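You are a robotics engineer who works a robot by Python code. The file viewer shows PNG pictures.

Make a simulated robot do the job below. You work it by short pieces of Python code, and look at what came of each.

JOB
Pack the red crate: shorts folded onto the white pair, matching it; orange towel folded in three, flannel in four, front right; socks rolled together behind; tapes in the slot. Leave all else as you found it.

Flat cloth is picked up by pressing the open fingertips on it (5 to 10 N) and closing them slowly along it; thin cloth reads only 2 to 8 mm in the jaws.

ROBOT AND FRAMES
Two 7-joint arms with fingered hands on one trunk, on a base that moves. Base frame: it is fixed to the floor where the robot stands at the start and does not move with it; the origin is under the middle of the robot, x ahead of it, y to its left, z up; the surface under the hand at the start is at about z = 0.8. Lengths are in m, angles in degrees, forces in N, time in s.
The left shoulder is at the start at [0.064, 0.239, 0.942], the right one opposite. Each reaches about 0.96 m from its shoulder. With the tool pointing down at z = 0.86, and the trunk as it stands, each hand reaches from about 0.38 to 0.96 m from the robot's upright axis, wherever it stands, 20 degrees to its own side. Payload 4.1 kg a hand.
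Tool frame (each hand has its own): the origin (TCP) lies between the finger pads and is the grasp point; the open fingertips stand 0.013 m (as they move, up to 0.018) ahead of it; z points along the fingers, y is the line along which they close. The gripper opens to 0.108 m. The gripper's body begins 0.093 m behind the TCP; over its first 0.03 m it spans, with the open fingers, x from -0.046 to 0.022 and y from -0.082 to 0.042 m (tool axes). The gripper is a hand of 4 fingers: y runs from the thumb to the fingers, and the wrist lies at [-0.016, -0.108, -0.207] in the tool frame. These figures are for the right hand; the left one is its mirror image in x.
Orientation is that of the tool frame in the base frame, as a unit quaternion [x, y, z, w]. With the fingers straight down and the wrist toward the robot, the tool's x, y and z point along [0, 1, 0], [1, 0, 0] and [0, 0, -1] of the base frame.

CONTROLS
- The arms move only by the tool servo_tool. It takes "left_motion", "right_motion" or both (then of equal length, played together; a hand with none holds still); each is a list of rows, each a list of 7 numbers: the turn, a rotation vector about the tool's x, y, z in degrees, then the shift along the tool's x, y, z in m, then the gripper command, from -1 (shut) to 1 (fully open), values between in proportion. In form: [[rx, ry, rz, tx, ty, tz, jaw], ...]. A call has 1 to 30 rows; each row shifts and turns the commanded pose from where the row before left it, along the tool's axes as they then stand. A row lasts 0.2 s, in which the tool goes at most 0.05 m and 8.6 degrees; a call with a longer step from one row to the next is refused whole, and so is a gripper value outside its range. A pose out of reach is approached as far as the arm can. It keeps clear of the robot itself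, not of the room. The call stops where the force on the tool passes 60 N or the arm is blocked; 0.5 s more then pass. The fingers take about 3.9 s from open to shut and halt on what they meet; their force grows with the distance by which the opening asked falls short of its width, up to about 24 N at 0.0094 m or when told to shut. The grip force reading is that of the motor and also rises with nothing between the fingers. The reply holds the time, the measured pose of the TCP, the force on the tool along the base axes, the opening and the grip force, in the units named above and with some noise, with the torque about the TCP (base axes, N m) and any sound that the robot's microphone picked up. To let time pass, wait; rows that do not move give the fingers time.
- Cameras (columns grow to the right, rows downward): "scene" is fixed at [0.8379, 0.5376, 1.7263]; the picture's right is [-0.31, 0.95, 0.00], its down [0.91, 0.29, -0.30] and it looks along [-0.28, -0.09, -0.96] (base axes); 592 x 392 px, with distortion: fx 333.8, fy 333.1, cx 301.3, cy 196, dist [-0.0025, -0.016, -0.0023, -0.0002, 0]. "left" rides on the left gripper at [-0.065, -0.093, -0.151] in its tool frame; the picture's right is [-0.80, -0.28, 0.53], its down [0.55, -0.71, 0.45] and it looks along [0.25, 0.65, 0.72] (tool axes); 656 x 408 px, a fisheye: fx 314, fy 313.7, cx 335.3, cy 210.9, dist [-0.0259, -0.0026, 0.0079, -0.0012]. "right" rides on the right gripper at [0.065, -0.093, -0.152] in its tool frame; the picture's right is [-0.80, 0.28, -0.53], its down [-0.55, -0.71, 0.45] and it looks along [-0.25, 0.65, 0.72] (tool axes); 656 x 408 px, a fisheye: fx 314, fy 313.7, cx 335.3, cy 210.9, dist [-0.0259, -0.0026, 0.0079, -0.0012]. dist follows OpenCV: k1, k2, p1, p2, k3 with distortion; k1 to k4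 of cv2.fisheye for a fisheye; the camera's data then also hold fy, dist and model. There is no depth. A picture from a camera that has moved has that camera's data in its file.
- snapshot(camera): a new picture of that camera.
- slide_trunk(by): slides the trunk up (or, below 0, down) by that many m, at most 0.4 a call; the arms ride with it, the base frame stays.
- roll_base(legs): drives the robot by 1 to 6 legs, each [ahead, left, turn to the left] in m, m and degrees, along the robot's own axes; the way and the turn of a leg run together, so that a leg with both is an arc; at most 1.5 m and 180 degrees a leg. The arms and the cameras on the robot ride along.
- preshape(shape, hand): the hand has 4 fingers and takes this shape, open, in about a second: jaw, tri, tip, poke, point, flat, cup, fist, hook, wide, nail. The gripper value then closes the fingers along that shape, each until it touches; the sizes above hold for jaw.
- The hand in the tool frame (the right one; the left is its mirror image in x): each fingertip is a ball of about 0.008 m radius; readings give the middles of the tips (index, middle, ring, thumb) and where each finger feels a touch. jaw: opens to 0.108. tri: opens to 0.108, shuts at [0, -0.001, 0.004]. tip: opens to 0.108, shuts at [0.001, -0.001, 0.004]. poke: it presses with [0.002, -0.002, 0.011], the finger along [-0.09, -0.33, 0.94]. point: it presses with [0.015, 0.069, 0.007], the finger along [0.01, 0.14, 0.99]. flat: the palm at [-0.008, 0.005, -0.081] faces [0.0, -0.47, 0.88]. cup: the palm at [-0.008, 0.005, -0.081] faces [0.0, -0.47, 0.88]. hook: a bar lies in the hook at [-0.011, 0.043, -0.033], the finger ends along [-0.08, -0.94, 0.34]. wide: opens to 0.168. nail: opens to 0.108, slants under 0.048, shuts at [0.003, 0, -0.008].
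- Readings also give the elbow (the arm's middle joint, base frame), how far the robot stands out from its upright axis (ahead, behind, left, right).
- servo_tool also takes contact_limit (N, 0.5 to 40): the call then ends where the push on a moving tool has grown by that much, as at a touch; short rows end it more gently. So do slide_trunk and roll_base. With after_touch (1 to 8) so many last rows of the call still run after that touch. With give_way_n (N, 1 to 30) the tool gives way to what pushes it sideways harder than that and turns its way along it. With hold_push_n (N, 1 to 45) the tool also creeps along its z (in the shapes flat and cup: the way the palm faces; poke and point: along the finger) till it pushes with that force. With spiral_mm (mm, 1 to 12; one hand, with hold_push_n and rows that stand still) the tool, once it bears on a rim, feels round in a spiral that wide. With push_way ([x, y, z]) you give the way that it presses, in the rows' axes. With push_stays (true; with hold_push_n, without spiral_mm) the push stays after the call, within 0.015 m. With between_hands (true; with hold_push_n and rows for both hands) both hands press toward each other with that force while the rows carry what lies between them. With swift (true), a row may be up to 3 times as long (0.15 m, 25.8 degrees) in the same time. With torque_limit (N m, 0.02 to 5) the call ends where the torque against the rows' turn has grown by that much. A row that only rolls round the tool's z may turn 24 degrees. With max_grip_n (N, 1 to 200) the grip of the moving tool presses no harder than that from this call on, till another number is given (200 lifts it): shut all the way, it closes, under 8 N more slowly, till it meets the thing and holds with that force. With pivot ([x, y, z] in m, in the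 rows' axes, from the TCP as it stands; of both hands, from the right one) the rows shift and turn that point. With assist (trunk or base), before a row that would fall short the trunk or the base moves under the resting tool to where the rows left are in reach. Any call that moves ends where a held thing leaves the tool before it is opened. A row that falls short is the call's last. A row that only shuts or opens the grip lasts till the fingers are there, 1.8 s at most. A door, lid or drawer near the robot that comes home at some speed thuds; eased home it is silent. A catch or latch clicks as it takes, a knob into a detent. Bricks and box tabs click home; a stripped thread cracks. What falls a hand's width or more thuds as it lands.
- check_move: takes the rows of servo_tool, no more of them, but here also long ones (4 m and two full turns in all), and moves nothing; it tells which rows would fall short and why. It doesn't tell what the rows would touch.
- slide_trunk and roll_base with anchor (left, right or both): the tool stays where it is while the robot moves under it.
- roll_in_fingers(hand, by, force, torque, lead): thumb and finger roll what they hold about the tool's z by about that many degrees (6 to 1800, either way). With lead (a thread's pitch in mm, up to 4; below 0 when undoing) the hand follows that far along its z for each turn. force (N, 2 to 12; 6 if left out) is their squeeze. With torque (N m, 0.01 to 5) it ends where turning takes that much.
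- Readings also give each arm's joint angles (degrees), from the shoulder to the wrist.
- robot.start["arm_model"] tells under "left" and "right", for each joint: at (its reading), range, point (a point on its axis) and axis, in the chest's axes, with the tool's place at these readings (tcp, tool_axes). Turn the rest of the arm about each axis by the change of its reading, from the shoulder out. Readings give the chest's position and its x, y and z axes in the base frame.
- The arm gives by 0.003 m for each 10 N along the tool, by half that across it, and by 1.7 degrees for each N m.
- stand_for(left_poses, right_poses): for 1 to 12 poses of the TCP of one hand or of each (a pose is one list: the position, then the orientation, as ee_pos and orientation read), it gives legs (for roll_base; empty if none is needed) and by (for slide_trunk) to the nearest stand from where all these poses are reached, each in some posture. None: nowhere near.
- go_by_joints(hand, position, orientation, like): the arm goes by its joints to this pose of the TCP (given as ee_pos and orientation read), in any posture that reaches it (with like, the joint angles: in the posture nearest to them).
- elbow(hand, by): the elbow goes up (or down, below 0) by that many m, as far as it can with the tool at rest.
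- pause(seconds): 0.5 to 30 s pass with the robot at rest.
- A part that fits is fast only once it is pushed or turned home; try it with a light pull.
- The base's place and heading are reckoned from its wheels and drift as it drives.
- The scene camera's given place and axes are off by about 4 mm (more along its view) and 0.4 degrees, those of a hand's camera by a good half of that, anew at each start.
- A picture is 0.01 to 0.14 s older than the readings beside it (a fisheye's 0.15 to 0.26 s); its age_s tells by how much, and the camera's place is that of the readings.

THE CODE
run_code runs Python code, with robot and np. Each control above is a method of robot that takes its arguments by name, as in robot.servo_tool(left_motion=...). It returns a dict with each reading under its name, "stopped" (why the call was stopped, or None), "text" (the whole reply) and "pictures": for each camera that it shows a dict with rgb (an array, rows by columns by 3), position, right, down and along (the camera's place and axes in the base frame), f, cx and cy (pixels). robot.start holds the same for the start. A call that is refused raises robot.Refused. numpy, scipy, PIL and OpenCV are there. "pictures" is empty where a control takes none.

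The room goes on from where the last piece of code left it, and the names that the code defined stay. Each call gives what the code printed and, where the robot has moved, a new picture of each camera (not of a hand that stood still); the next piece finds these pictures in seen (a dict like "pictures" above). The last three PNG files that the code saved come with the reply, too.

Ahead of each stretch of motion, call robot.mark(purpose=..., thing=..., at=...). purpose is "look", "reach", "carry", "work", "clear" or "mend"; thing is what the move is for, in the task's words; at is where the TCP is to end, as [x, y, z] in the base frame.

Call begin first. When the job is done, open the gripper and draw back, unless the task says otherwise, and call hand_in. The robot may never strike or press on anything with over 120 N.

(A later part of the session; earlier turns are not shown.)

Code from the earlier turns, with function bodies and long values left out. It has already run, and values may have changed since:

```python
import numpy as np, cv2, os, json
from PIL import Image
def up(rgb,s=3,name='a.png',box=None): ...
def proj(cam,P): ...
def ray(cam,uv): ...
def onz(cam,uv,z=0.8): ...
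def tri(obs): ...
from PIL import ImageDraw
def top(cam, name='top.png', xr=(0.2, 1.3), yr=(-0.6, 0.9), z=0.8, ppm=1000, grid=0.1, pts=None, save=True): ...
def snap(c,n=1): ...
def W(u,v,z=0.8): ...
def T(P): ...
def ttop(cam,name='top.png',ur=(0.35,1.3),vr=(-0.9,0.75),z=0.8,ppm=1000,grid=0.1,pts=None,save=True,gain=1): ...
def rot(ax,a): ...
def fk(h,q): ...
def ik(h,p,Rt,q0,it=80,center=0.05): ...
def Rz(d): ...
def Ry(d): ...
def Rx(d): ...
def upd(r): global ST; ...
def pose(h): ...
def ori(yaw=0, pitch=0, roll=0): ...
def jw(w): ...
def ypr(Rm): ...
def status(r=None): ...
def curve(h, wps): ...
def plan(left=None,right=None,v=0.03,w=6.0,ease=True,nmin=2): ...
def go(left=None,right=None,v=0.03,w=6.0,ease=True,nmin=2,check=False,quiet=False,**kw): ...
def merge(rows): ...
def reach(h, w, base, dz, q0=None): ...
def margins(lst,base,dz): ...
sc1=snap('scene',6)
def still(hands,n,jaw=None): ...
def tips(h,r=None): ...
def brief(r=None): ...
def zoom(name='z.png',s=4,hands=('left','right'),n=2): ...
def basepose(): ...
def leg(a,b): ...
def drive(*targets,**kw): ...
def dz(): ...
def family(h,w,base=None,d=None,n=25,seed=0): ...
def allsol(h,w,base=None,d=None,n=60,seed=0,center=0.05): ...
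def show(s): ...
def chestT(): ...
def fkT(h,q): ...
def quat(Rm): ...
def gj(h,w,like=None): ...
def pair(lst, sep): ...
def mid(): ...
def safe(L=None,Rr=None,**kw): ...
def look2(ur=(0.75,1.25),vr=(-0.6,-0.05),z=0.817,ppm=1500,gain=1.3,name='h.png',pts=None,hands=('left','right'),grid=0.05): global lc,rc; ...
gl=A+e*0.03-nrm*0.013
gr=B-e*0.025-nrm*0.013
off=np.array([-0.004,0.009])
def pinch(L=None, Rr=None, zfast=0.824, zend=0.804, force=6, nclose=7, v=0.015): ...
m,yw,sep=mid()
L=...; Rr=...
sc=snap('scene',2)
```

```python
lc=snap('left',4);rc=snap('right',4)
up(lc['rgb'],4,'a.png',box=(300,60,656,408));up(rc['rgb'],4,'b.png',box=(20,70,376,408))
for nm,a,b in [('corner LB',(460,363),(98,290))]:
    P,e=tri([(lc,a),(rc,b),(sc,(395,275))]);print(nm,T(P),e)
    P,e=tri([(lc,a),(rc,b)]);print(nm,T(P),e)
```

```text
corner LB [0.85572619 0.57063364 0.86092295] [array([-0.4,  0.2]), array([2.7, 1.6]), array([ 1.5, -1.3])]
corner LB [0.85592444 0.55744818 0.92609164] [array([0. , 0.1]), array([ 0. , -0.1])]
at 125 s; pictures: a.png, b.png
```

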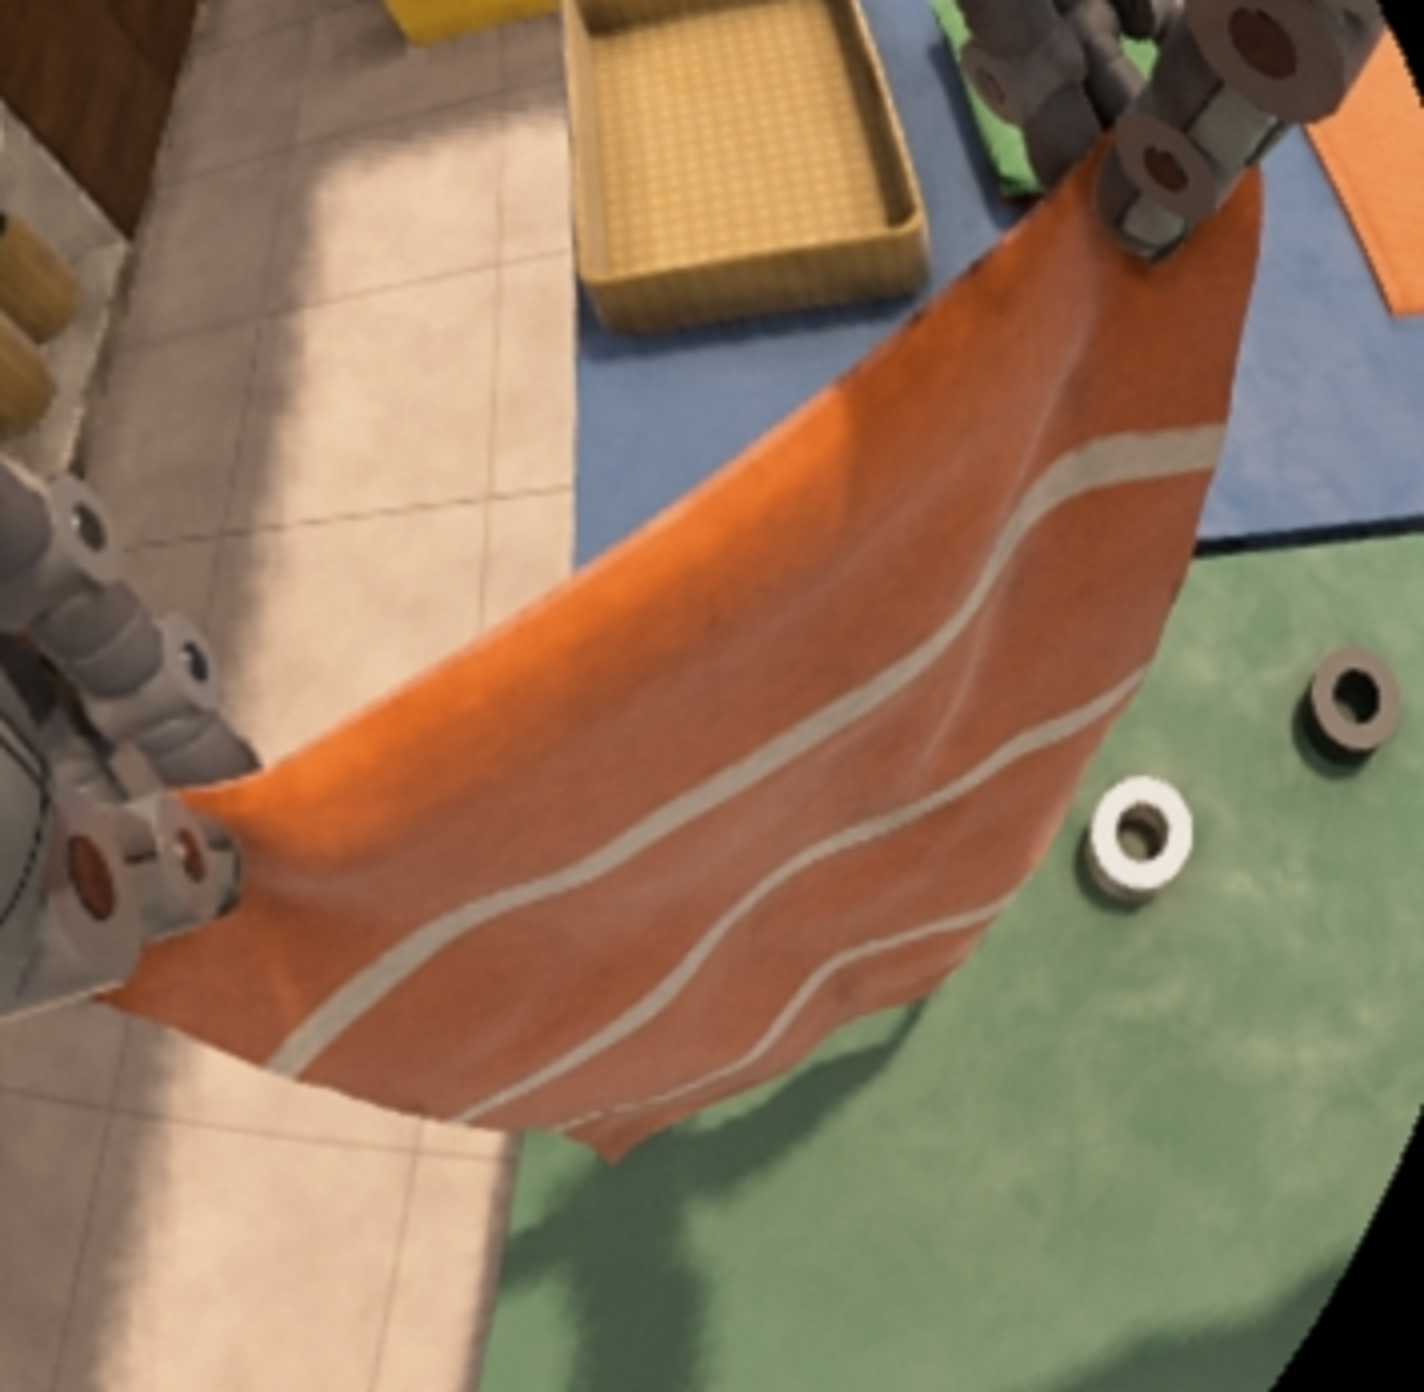

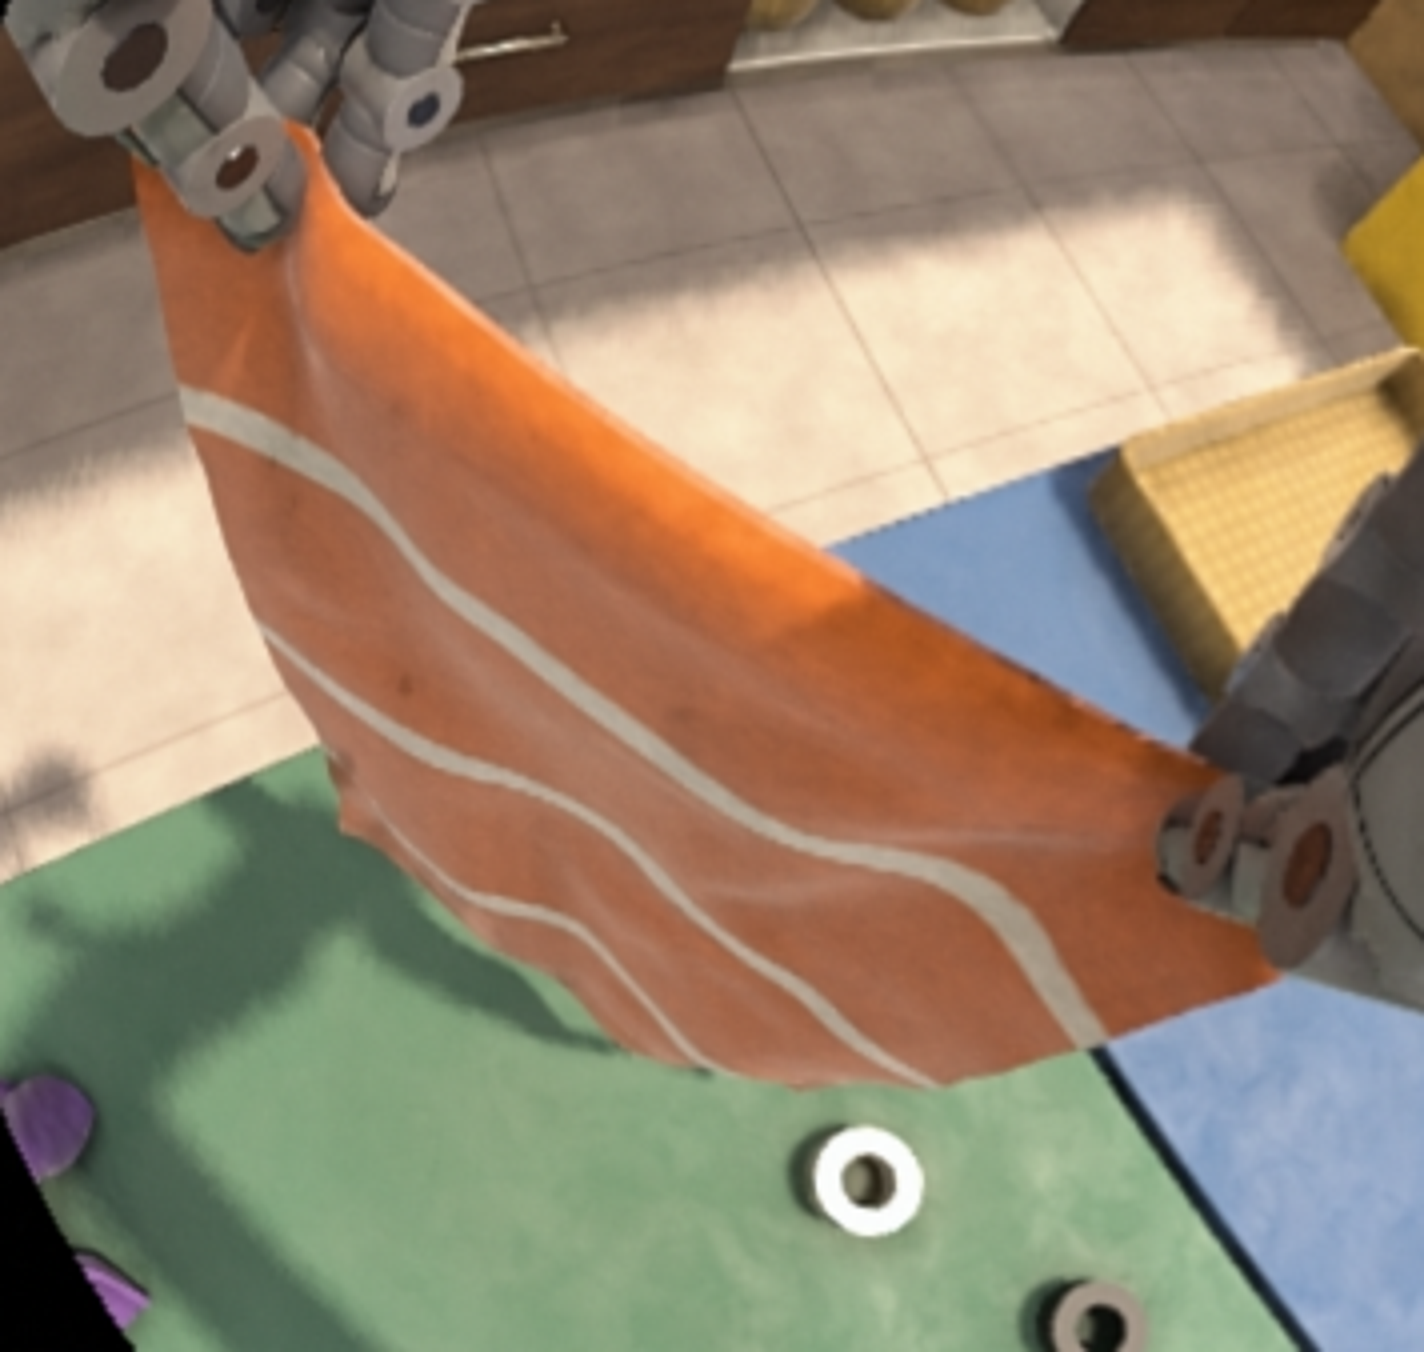

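```python
lc=snap('left',2);rc=snap('right',2);sc=snap('scene',2)
print('rack foot',T(onz(sc,[[237,55],[152,48]],0.0)),T(onz(sc1,[[152,48]],0.0)))
def crop(c,u,v,r=25,s=10):
    im=Image.fromarray(c['rgb']).crop((u-r,v-r,u+r,v+r)).resize((2*r*s,2*r*s),Image.BICUBIC);D=ImageDraw.Draw(im)
    for k in range(-r,r):
        if (u+k)%10==0: D.line([((k+r+.5)*s,0),((k+r+.5)*s,8)],fill='yellow');D.text(((k+r+.5)*s+2,8),str(u+k),fill='yellow')
        if (v+k)%10==0: D.line([(0,(k+r+.5)*s),(8,(k+r+.5)*s)],fill='yellow');D.text((10,(k+r+.5)*s),str(v+k),fill='yellow')
    return np.asarray(im)
Image.fromarray(np.hstack([crop(lc,455,350),crop(rc,103,280),crop(sc,398,280)])).save('a.png')
```

```text
rack foot [[-0.47914547 -0.186989    0.        ]
 [-0.48755716 -0.72797784  0.        ]] [[-0.48755716 -0.72797784  0.        ]]
at 125 s; pictures: a.png
```

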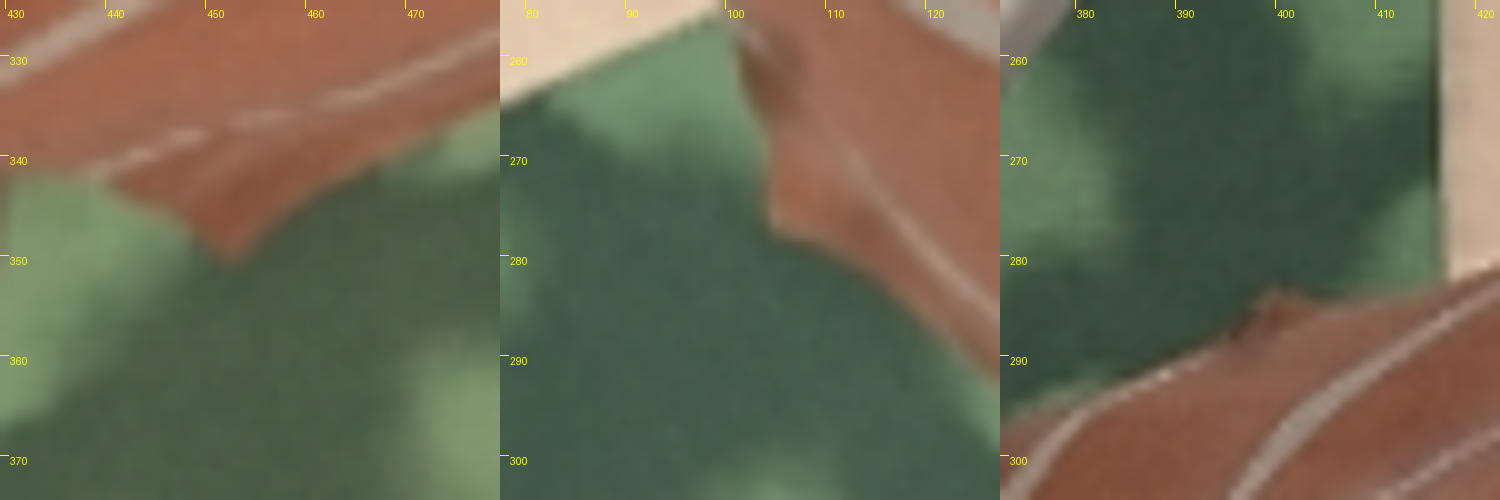

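```python
P,e=tri([(lc,(452.5,351)),(rc,(104,278)),(sc,(400,283))]);print(T(P),e)
drive((0.04,0.12,0));print(mid())
L,Rr=pair([(0.62,0.07,1.27,0,-5),(0.56,0.07,1.225,0,-12),(0.60,0.07,1.175,0,-10),(0.72,0.07,1.075,0,-5),(0.86,0.07,0.965,0,0)],0.186)
safe(L,Rr,v=0.018);brief()
sc=snap('scene',3);ttop(sc,'s.png',ur=(0.45,1.05),vr=(-0.2,0.35),ppm=1700,grid=0.05,z=0.803)
look2(ur=(0.5,1.05),vr=(-0.15,0.3),z=0.803,ppm=1700,gain=1)
```

```text
[0.87579116 0.58530644 0.8631516 ] [array([0.7, 0.9]), array([2.7, 1.8]), array([ 2.6, -0.7])]
left uvz [0.7171 0.1482 1.2868] ypr [2.  0.4 0.3] F [1.5 0.1 0.2] open 0.0 grip 23.8 q [110, 47, -76, 102, 79, -86, 81]
right uvz [ 0.7242 -0.0367  1.2885] ypr [1.5 0.  0.2] F [0.  1.4 0.9] open 0.002 grip 23.5 q [90, 54, -51, 105, 72, -96, 64]
t 127.7 base [0.039 0.12 ] -0.3 chest z 1.2374 stopped: None
(array([0.72066497, 0.05576491, 1.28765   ]), np.float64(2.2007841726285053), np.float64(0.18497943128899494))
rows 35 checking merged
left uvz [0.8608 0.1625 0.9646] ypr [-0.  -0.1  0.2] F [ 1.1 -0.8  1. ] open 0.0 grip 24.1 q [84, 31, -91, 75, 56, -58, 77]
right uvz [ 0.8605 -0.0231  0.9644] ypr [ 0.3 -0.3  0. ] F [-0.   1.1  1.4] open 0.002 grip 24.3 q [72, 39, -73, 79, 49, -63, 64]
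t 136.8 base [0.039 0.12 ] -0.3 chest z 1.2381 stopped: None
at 137 s; pictures: scene, right, left, s.png, h.png
```

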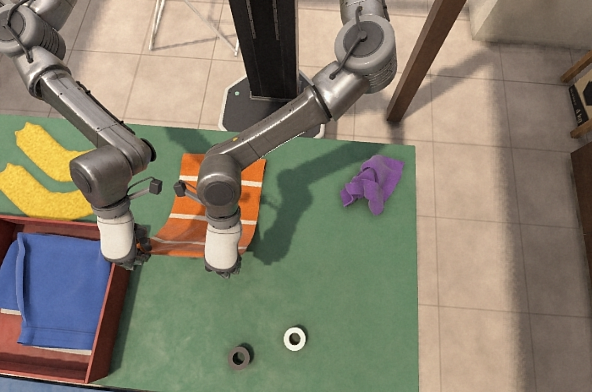

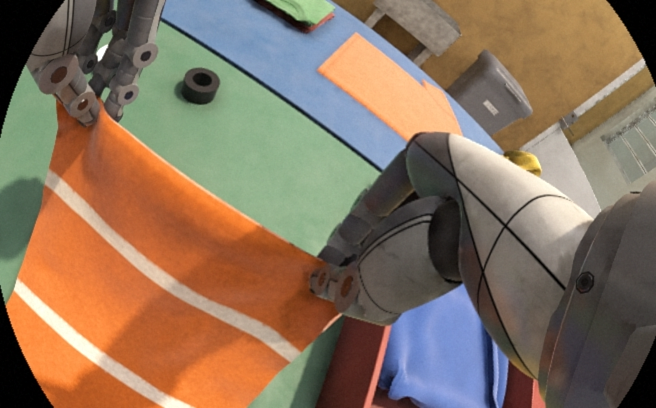

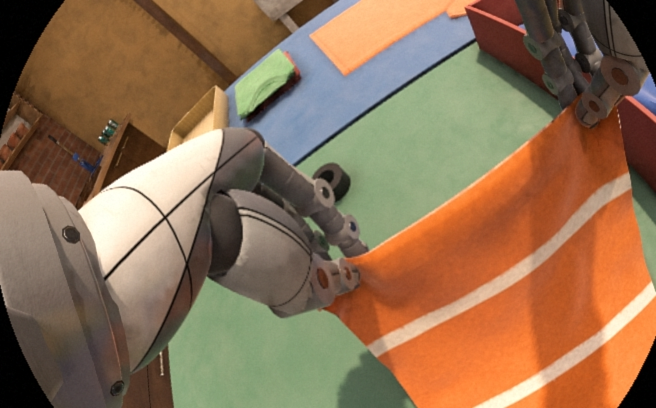

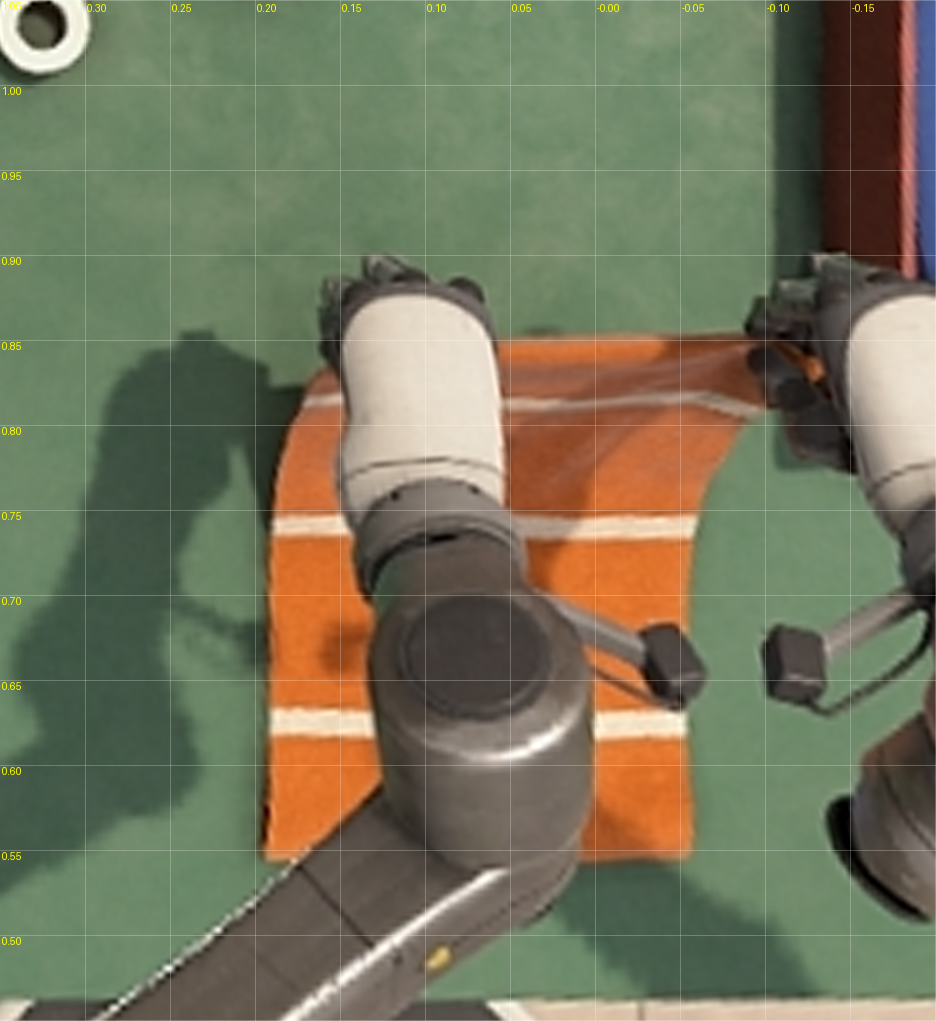

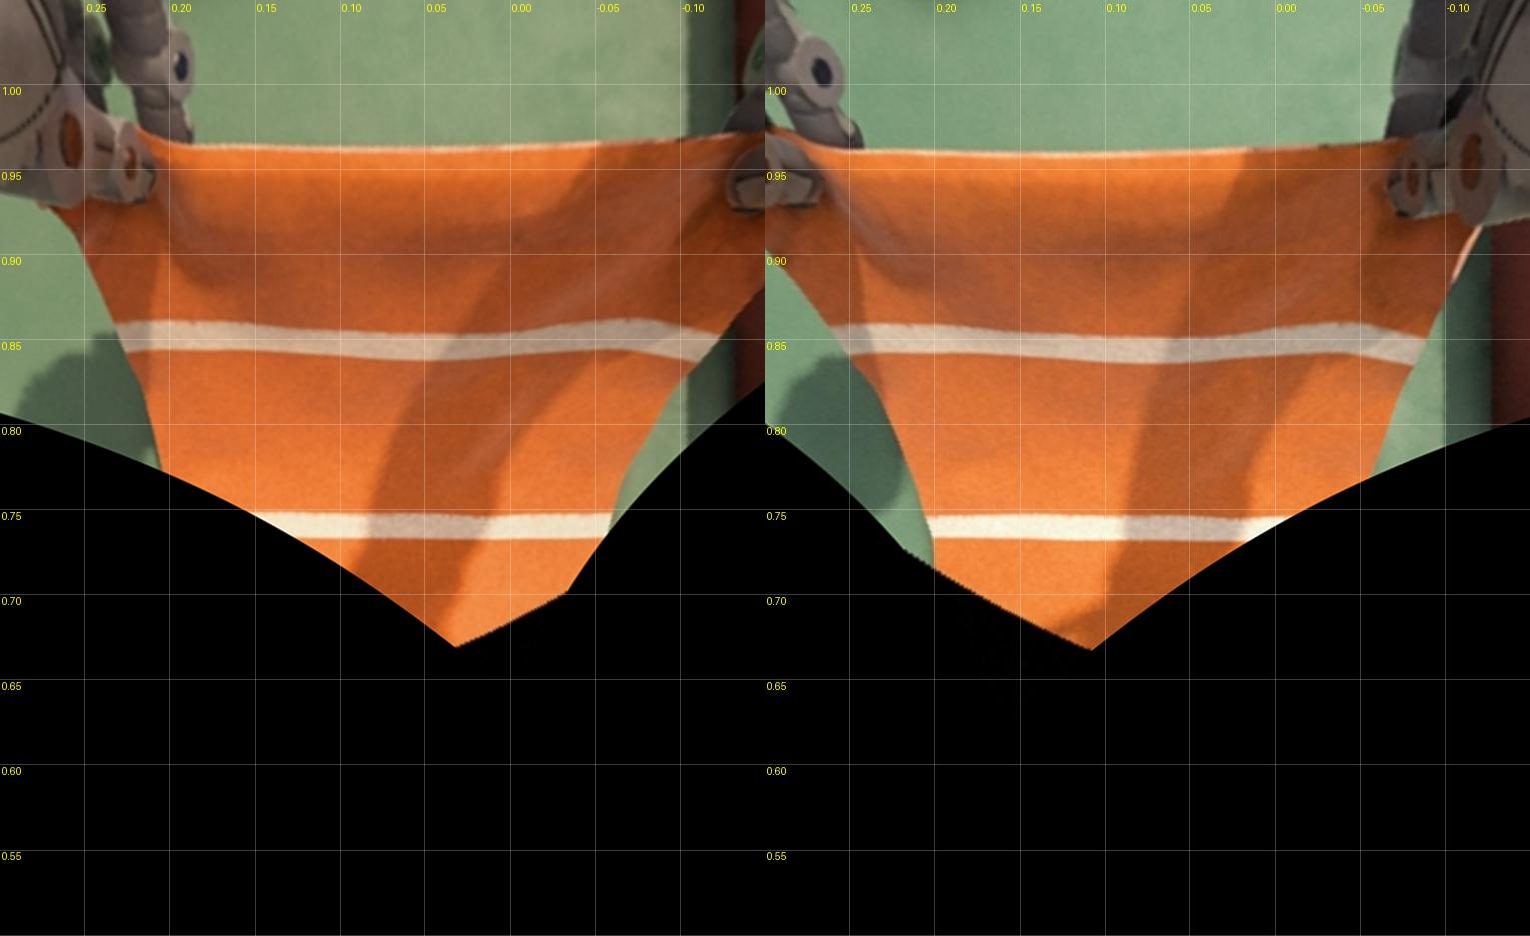

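```python
robot.mark(purpose='work',thing='orange towel: fold the far third over',at=W(0.722,0.07,0.826).tolist())
L,Rr=pair([(0.865,0.07,0.93,0,5),(0.83,0.07,0.912,0,12),(0.78,0.07,0.888,0,20),(0.742,0.07,0.852,0,25),(0.722,0.07,0.828,0,28)],0.186)
safe(L,Rr,v=0.014);brief()
sc=snap('scene',3);ttop(sc,'s.png',ur=(0.45,0.95),vr=(-0.2,0.35),ppm=1500,grid=0.05,z=0.808)
look2(ur=(0.6,0.95),vr=(-0.15,0.3),z=0.81,ppm=1700,gain=1)
```

```text
left uvz [0.7222 0.1623 0.8272] ypr [ 0.5 28.3 -0.2] F [0.9 1.  0.2] open 0.0 grip 24.5 q [60, 34, -99, 96, -10, -75, 117]
right uvz [ 0.7227 -0.0222  0.8272] ypr [-0.3 28.5  0.2] F [0.1 0.5 1.6] open 0.0017 grip 23.8 q [42, 42, -77, 99, -20, -64, 100]
t 141.1 base [0.039 0.12 ] -0.3 chest z 1.2369 stopped: None
at 141 s; pictures: scene, right, left, s.png, h.png
```

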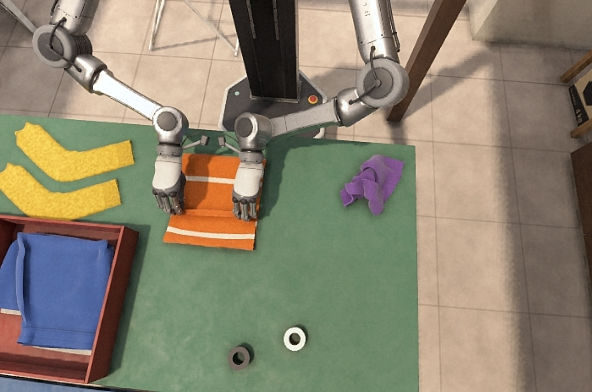

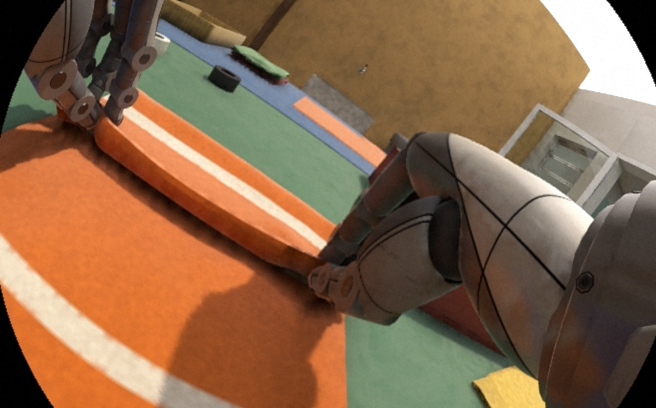

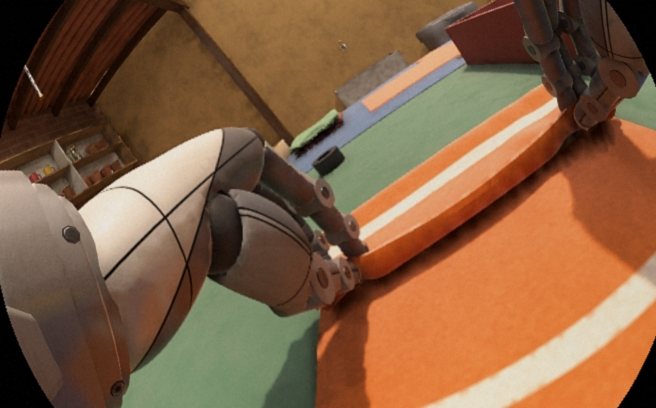

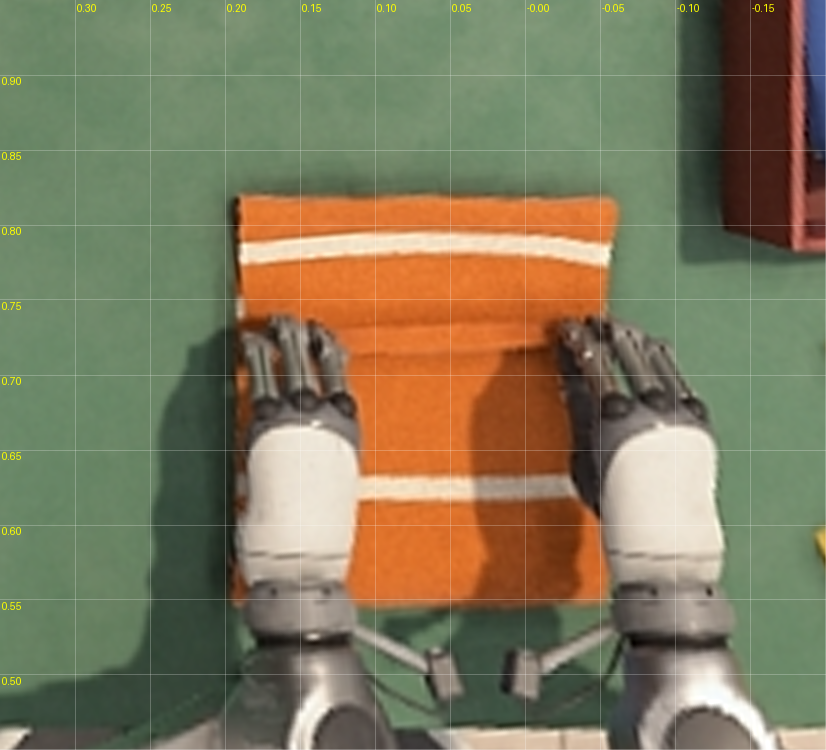

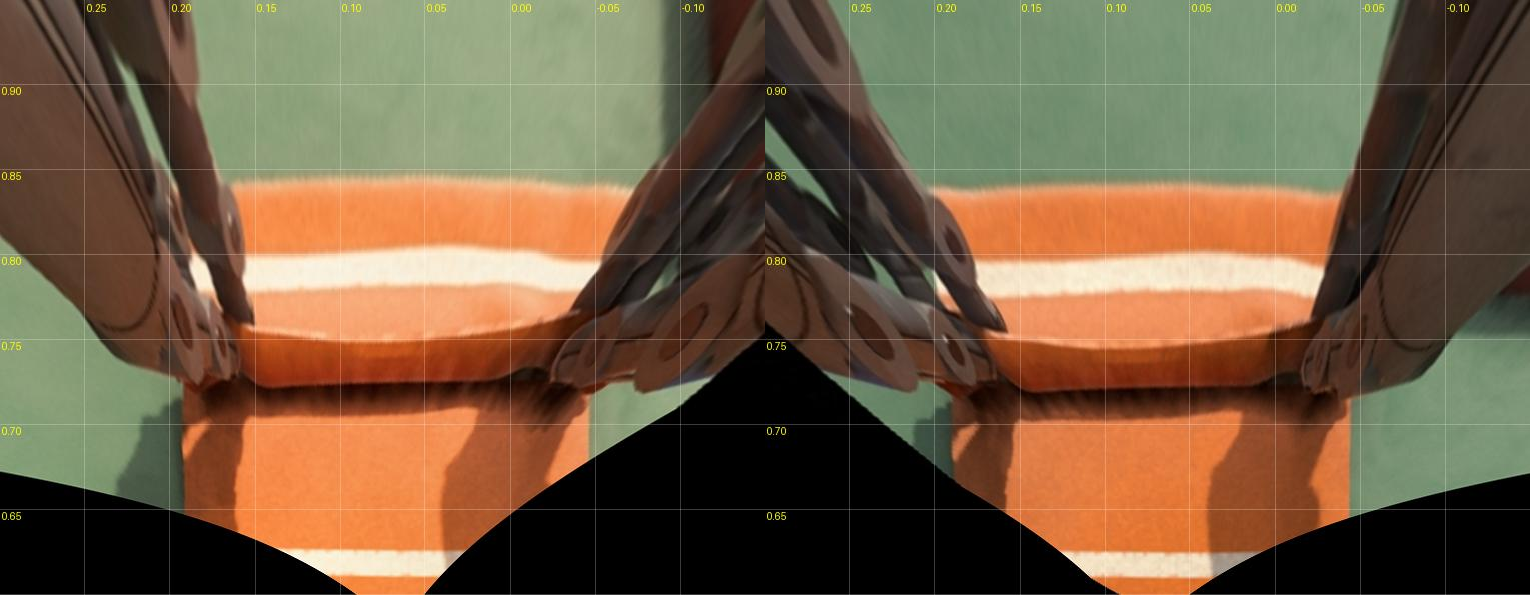

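```python
robot.mark(purpose='clear',thing='orange towel',at=W(0.69,0.07,0.86).tolist())
r=upd(robot.servo_tool(**still(['left','right'],2,jw(0.03))))
robot.mark(purpose='reach',thing='orange towel: near edge',at=W(0.558,0.072,0.812).tolist())
L,Rr=pair([(0.705,0.07,0.848,0,24),(0.63,0.072,0.865,0,12),(0.558,0.072,0.845,0,3)],0.19)
safe(L,Rr,v=0.02)
sc=snap('scene',3);ttop(sc,'s.png',ur=(0.45,0.95),vr=(-0.2,0.35),ppm=1500,grid=0.05,z=0.808)
look2(ur=(0.5,0.9),vr=(-0.15,0.3),z=0.803,ppm=1700,gain=1,pts=np.r_[tips('left'),tips('right')])
```

```text
left uvz [0.5585 0.168  0.8454] ypr [-0.2  3.  -0.1] F [ 2.2  0.  -0.2] open 0.0292 grip 0.2 q [61, 40, -96, 126, 15, -88, 111]
right uvz [ 0.5581 -0.0224  0.8455] ypr [-0.1  3.2 -0.1] F [ 0.3 -1.3  1.9] open 0.0292 grip 0.1 q [42, 50, -78, 130, 8, -85, 92]
t 146.0 base [0.039 0.12 ] -0.3 chest z 1.2381 stopped: None
at 146 s; pictures: scene, right, left, s.png, h.png
```

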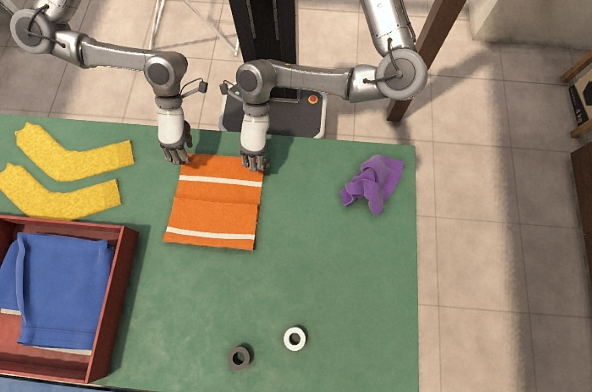

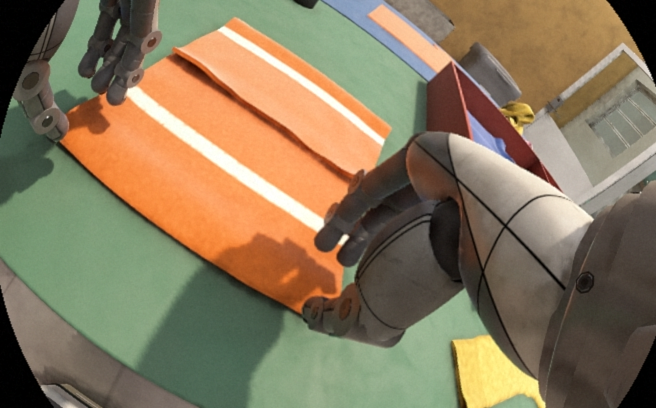

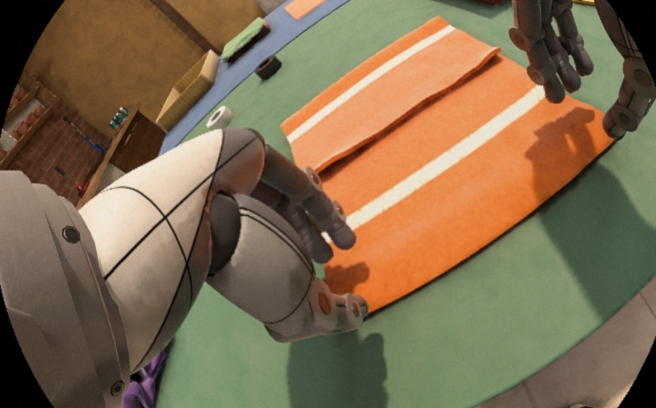

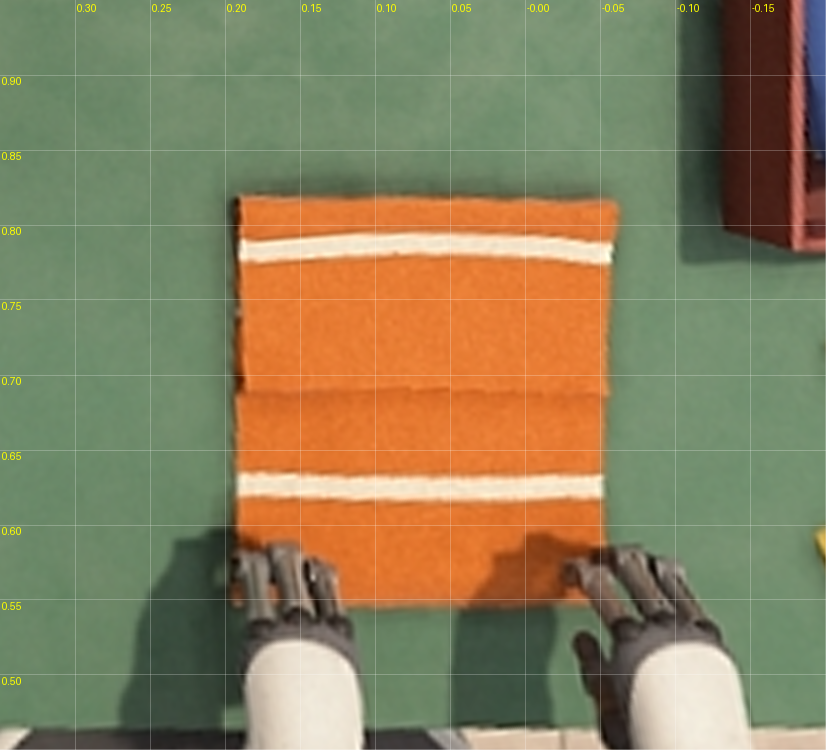

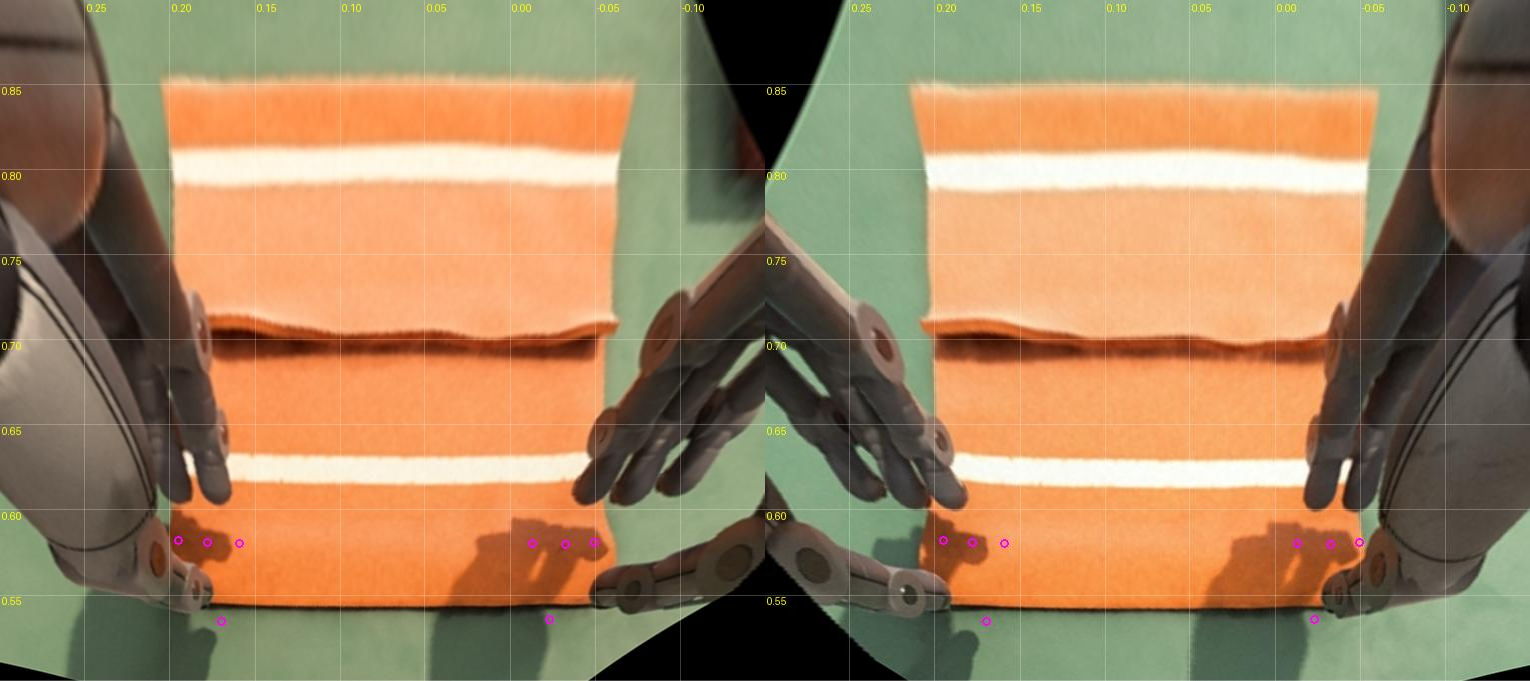

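```python
pinch((0.558,0.168,0,3,0),(0.558,-0.022,0,3,0),nclose=6)
sc=snap('scene',3);ttop(sc,'s0.png',ur=(0.45,0.95),vr=(-0.2,0.35),ppm=1300,grid=0.05,z=0.808)
robot.mark(purpose='work',thing='orange towel: fold the near third over',at=W(0.795,0.073,0.835).tolist())
L,Rr=pair([(0.568,0.073,0.85,0,2),(0.615,0.073,0.897,0,-3),(0.68,0.073,0.918,0,-10),(0.735,0.073,0.90,0,-16)],0.19)
safe(L,Rr,v=0.016);brief()
sc=snap('scene',3);ttop(sc,'s.png',ur=(0.45,0.95),vr=(-0.2,0.35),ppm=1300,grid=0.05,z=0.808)
```

```text
left tips [[0.5808, 0.159, 0.8131], [0.58, 0.1775, 0.8125], [0.5807, 0.1948, 0.8171], [0.5339, 0.1688, 0.8121]]
right tips [[0.58, -0.0128, 0.8126], [0.5804, -0.0317, 0.8135], [0.58, -0.0492, 0.8181], [0.5335, -0.0232, 0.8113]]
   left_mean force: [1.34, 1.15, 5.7]
   right_mean force: [-0.32, -0.58, 5.23]
left uvz [0.5575 0.1675 0.8162] ypr [ 0.2  3.1 -0.2] F [1.7 0.7 5.5] open 0.0085 grip 23.5 q [58, 38, -98, 122, 12, -86, 112]
right uvz [ 0.5576 -0.0216  0.8161] ypr [ 0.   3.1 -0. ] F [-0.5  0.   7.7] open 0.0099 grip 23.7 q [39, 48, -79, 126, 5, -82, 92]
t 152.7 base [0.039 0.12 ] -0.3 chest z 1.2381 stopped: None
   left_mean force: [2.27, 0.96, 5.74]
   right_mean force: [0.38, -0.4, 6.07]
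left uvz [0.7351 0.1676 0.8964] ypr [ -0.1 -16.3   0.3] F [ 2.5 -0.5  1.2] open 0.0037 grip 24.3 q [75, 35, -84, 92, 60, -70, 78]
right uvz [ 0.7352 -0.0223  0.8962] ypr [  0.1 -16.3  -0.2] F [1.  2.  2.6] open 0.0065 grip 24.3 q [62, 41, -67, 95, 54, -77, 66]
t 156.6 base [0.039 0.12 ] -0.3 chest z 1.238 stopped: None
at 157 s; pictures: scene, right, left, s0.png, s.png
```

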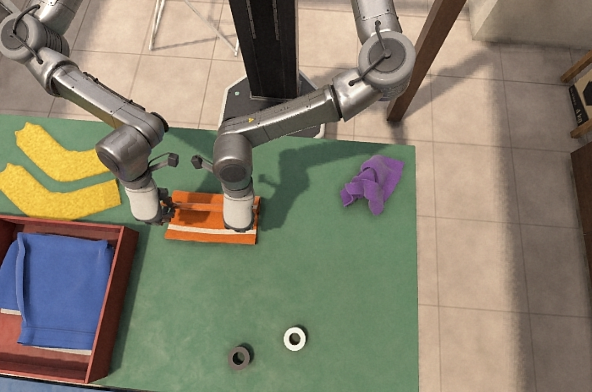

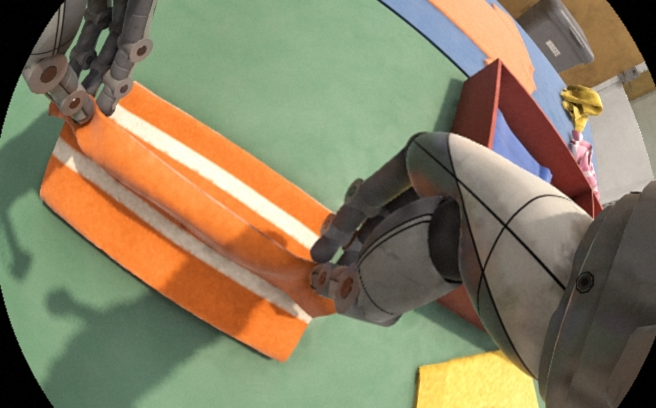

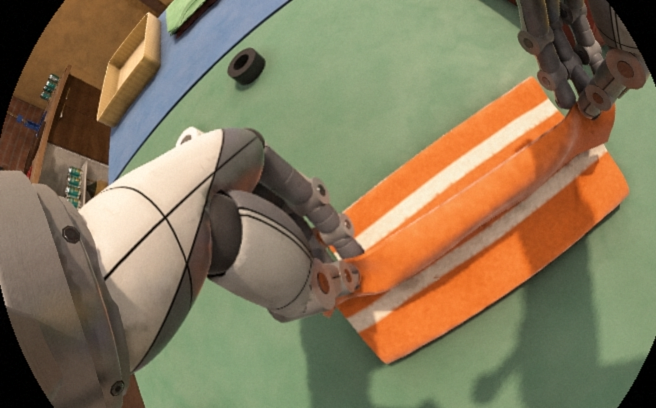

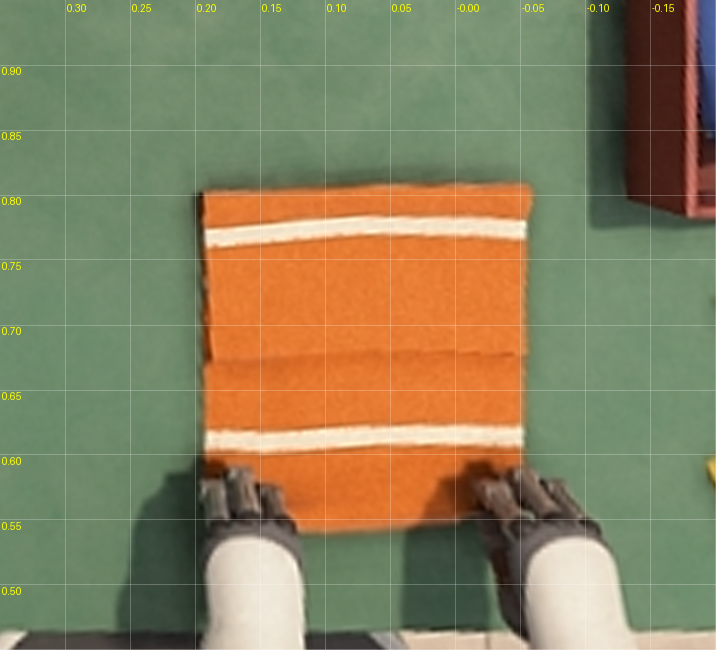

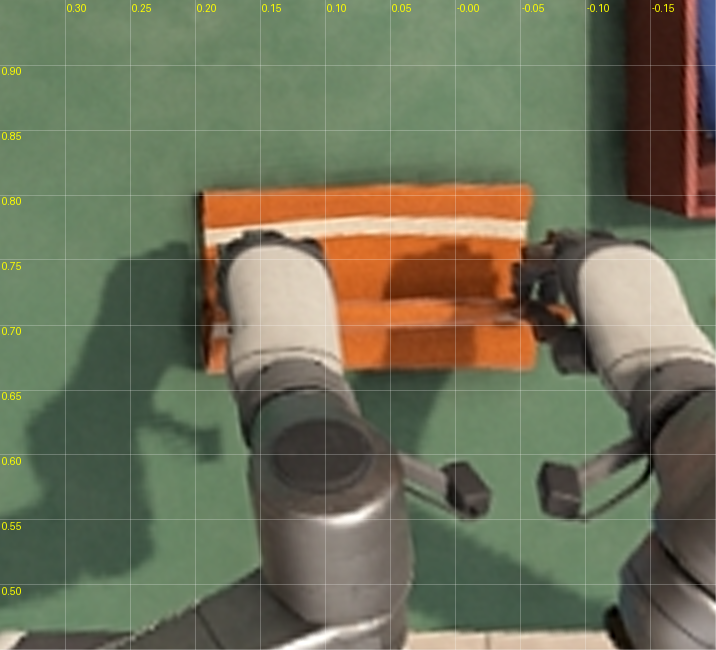

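```python
safe([(0.755,0.168,0.868,0,-22,0),(0.765,0.168,0.841,0,-25,0)],[(0.758,-0.022,0.868,0,-22,0),(0.770,-0.022,0.841,0,-25,0)],v=0.014)
robot.mark(purpose='clear',thing='orange towel',at=W(0.785,0.073,0.87).tolist())
r=upd(robot.servo_tool(**still(['left','right'],2,jw(0.035))))
L,Rr=pair([(0.778,0.073,0.858,0,-18),(0.783,0.073,0.875,0,-3)],0.19)
safe([x+(0.045,) for x in L],[x+(0.045,) for x in Rr],v=0.015)
sc=snap('scene',3);ttop(sc,'s.png',ur=(0.55,0.95),vr=(-0.2,0.35),ppm=1500,grid=0.05,z=0.815)
look2(ur=(0.6,0.9),vr=(-0.15,0.3),z=0.815,ppm=1800,gain=1,pts=np.r_[tips('left'),tips('right')])
```

```text
left uvz [0.7659 0.1683 0.8409] ypr [  0.3 -24.8  -0.2] F [ 3.5 -1.9  1.8] open 0.0037 grip 24.3 q [74, 26, -83, 70, 70, -68, 63]
right uvz [ 0.7703 -0.0223  0.8412] ypr [  0.  -24.6   0.2] F [-1.2  0.5  0.4] open 0.0065 grip 24.0 q [64, 32, -68, 72, 62, -74, 53]
t 158.5 base [0.039 0.12 ] -0.3 chest z 1.238 stopped: None
left uvz [0.783  0.168  0.8747] ypr [ 0.  -3.3  0. ] F [ 2.1 -0.9 -0.9] open 0.0442 grip 0.1 q [72, 34, -86, 87, 43, -63, 84]
right uvz [ 0.7828 -0.0222  0.8751] ypr [-0.1 -3.2  0.2] F [-0.6 -0.2  0.9] open 0.0452 grip 0.0 q [59, 40, -69, 91, 38, -67, 70]
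t 162.5 base [0.039 0.12 ] -0.3 chest z 1.2383 stopped: None
at 162 s; pictures: scene, right, left, s.png, h.png
```

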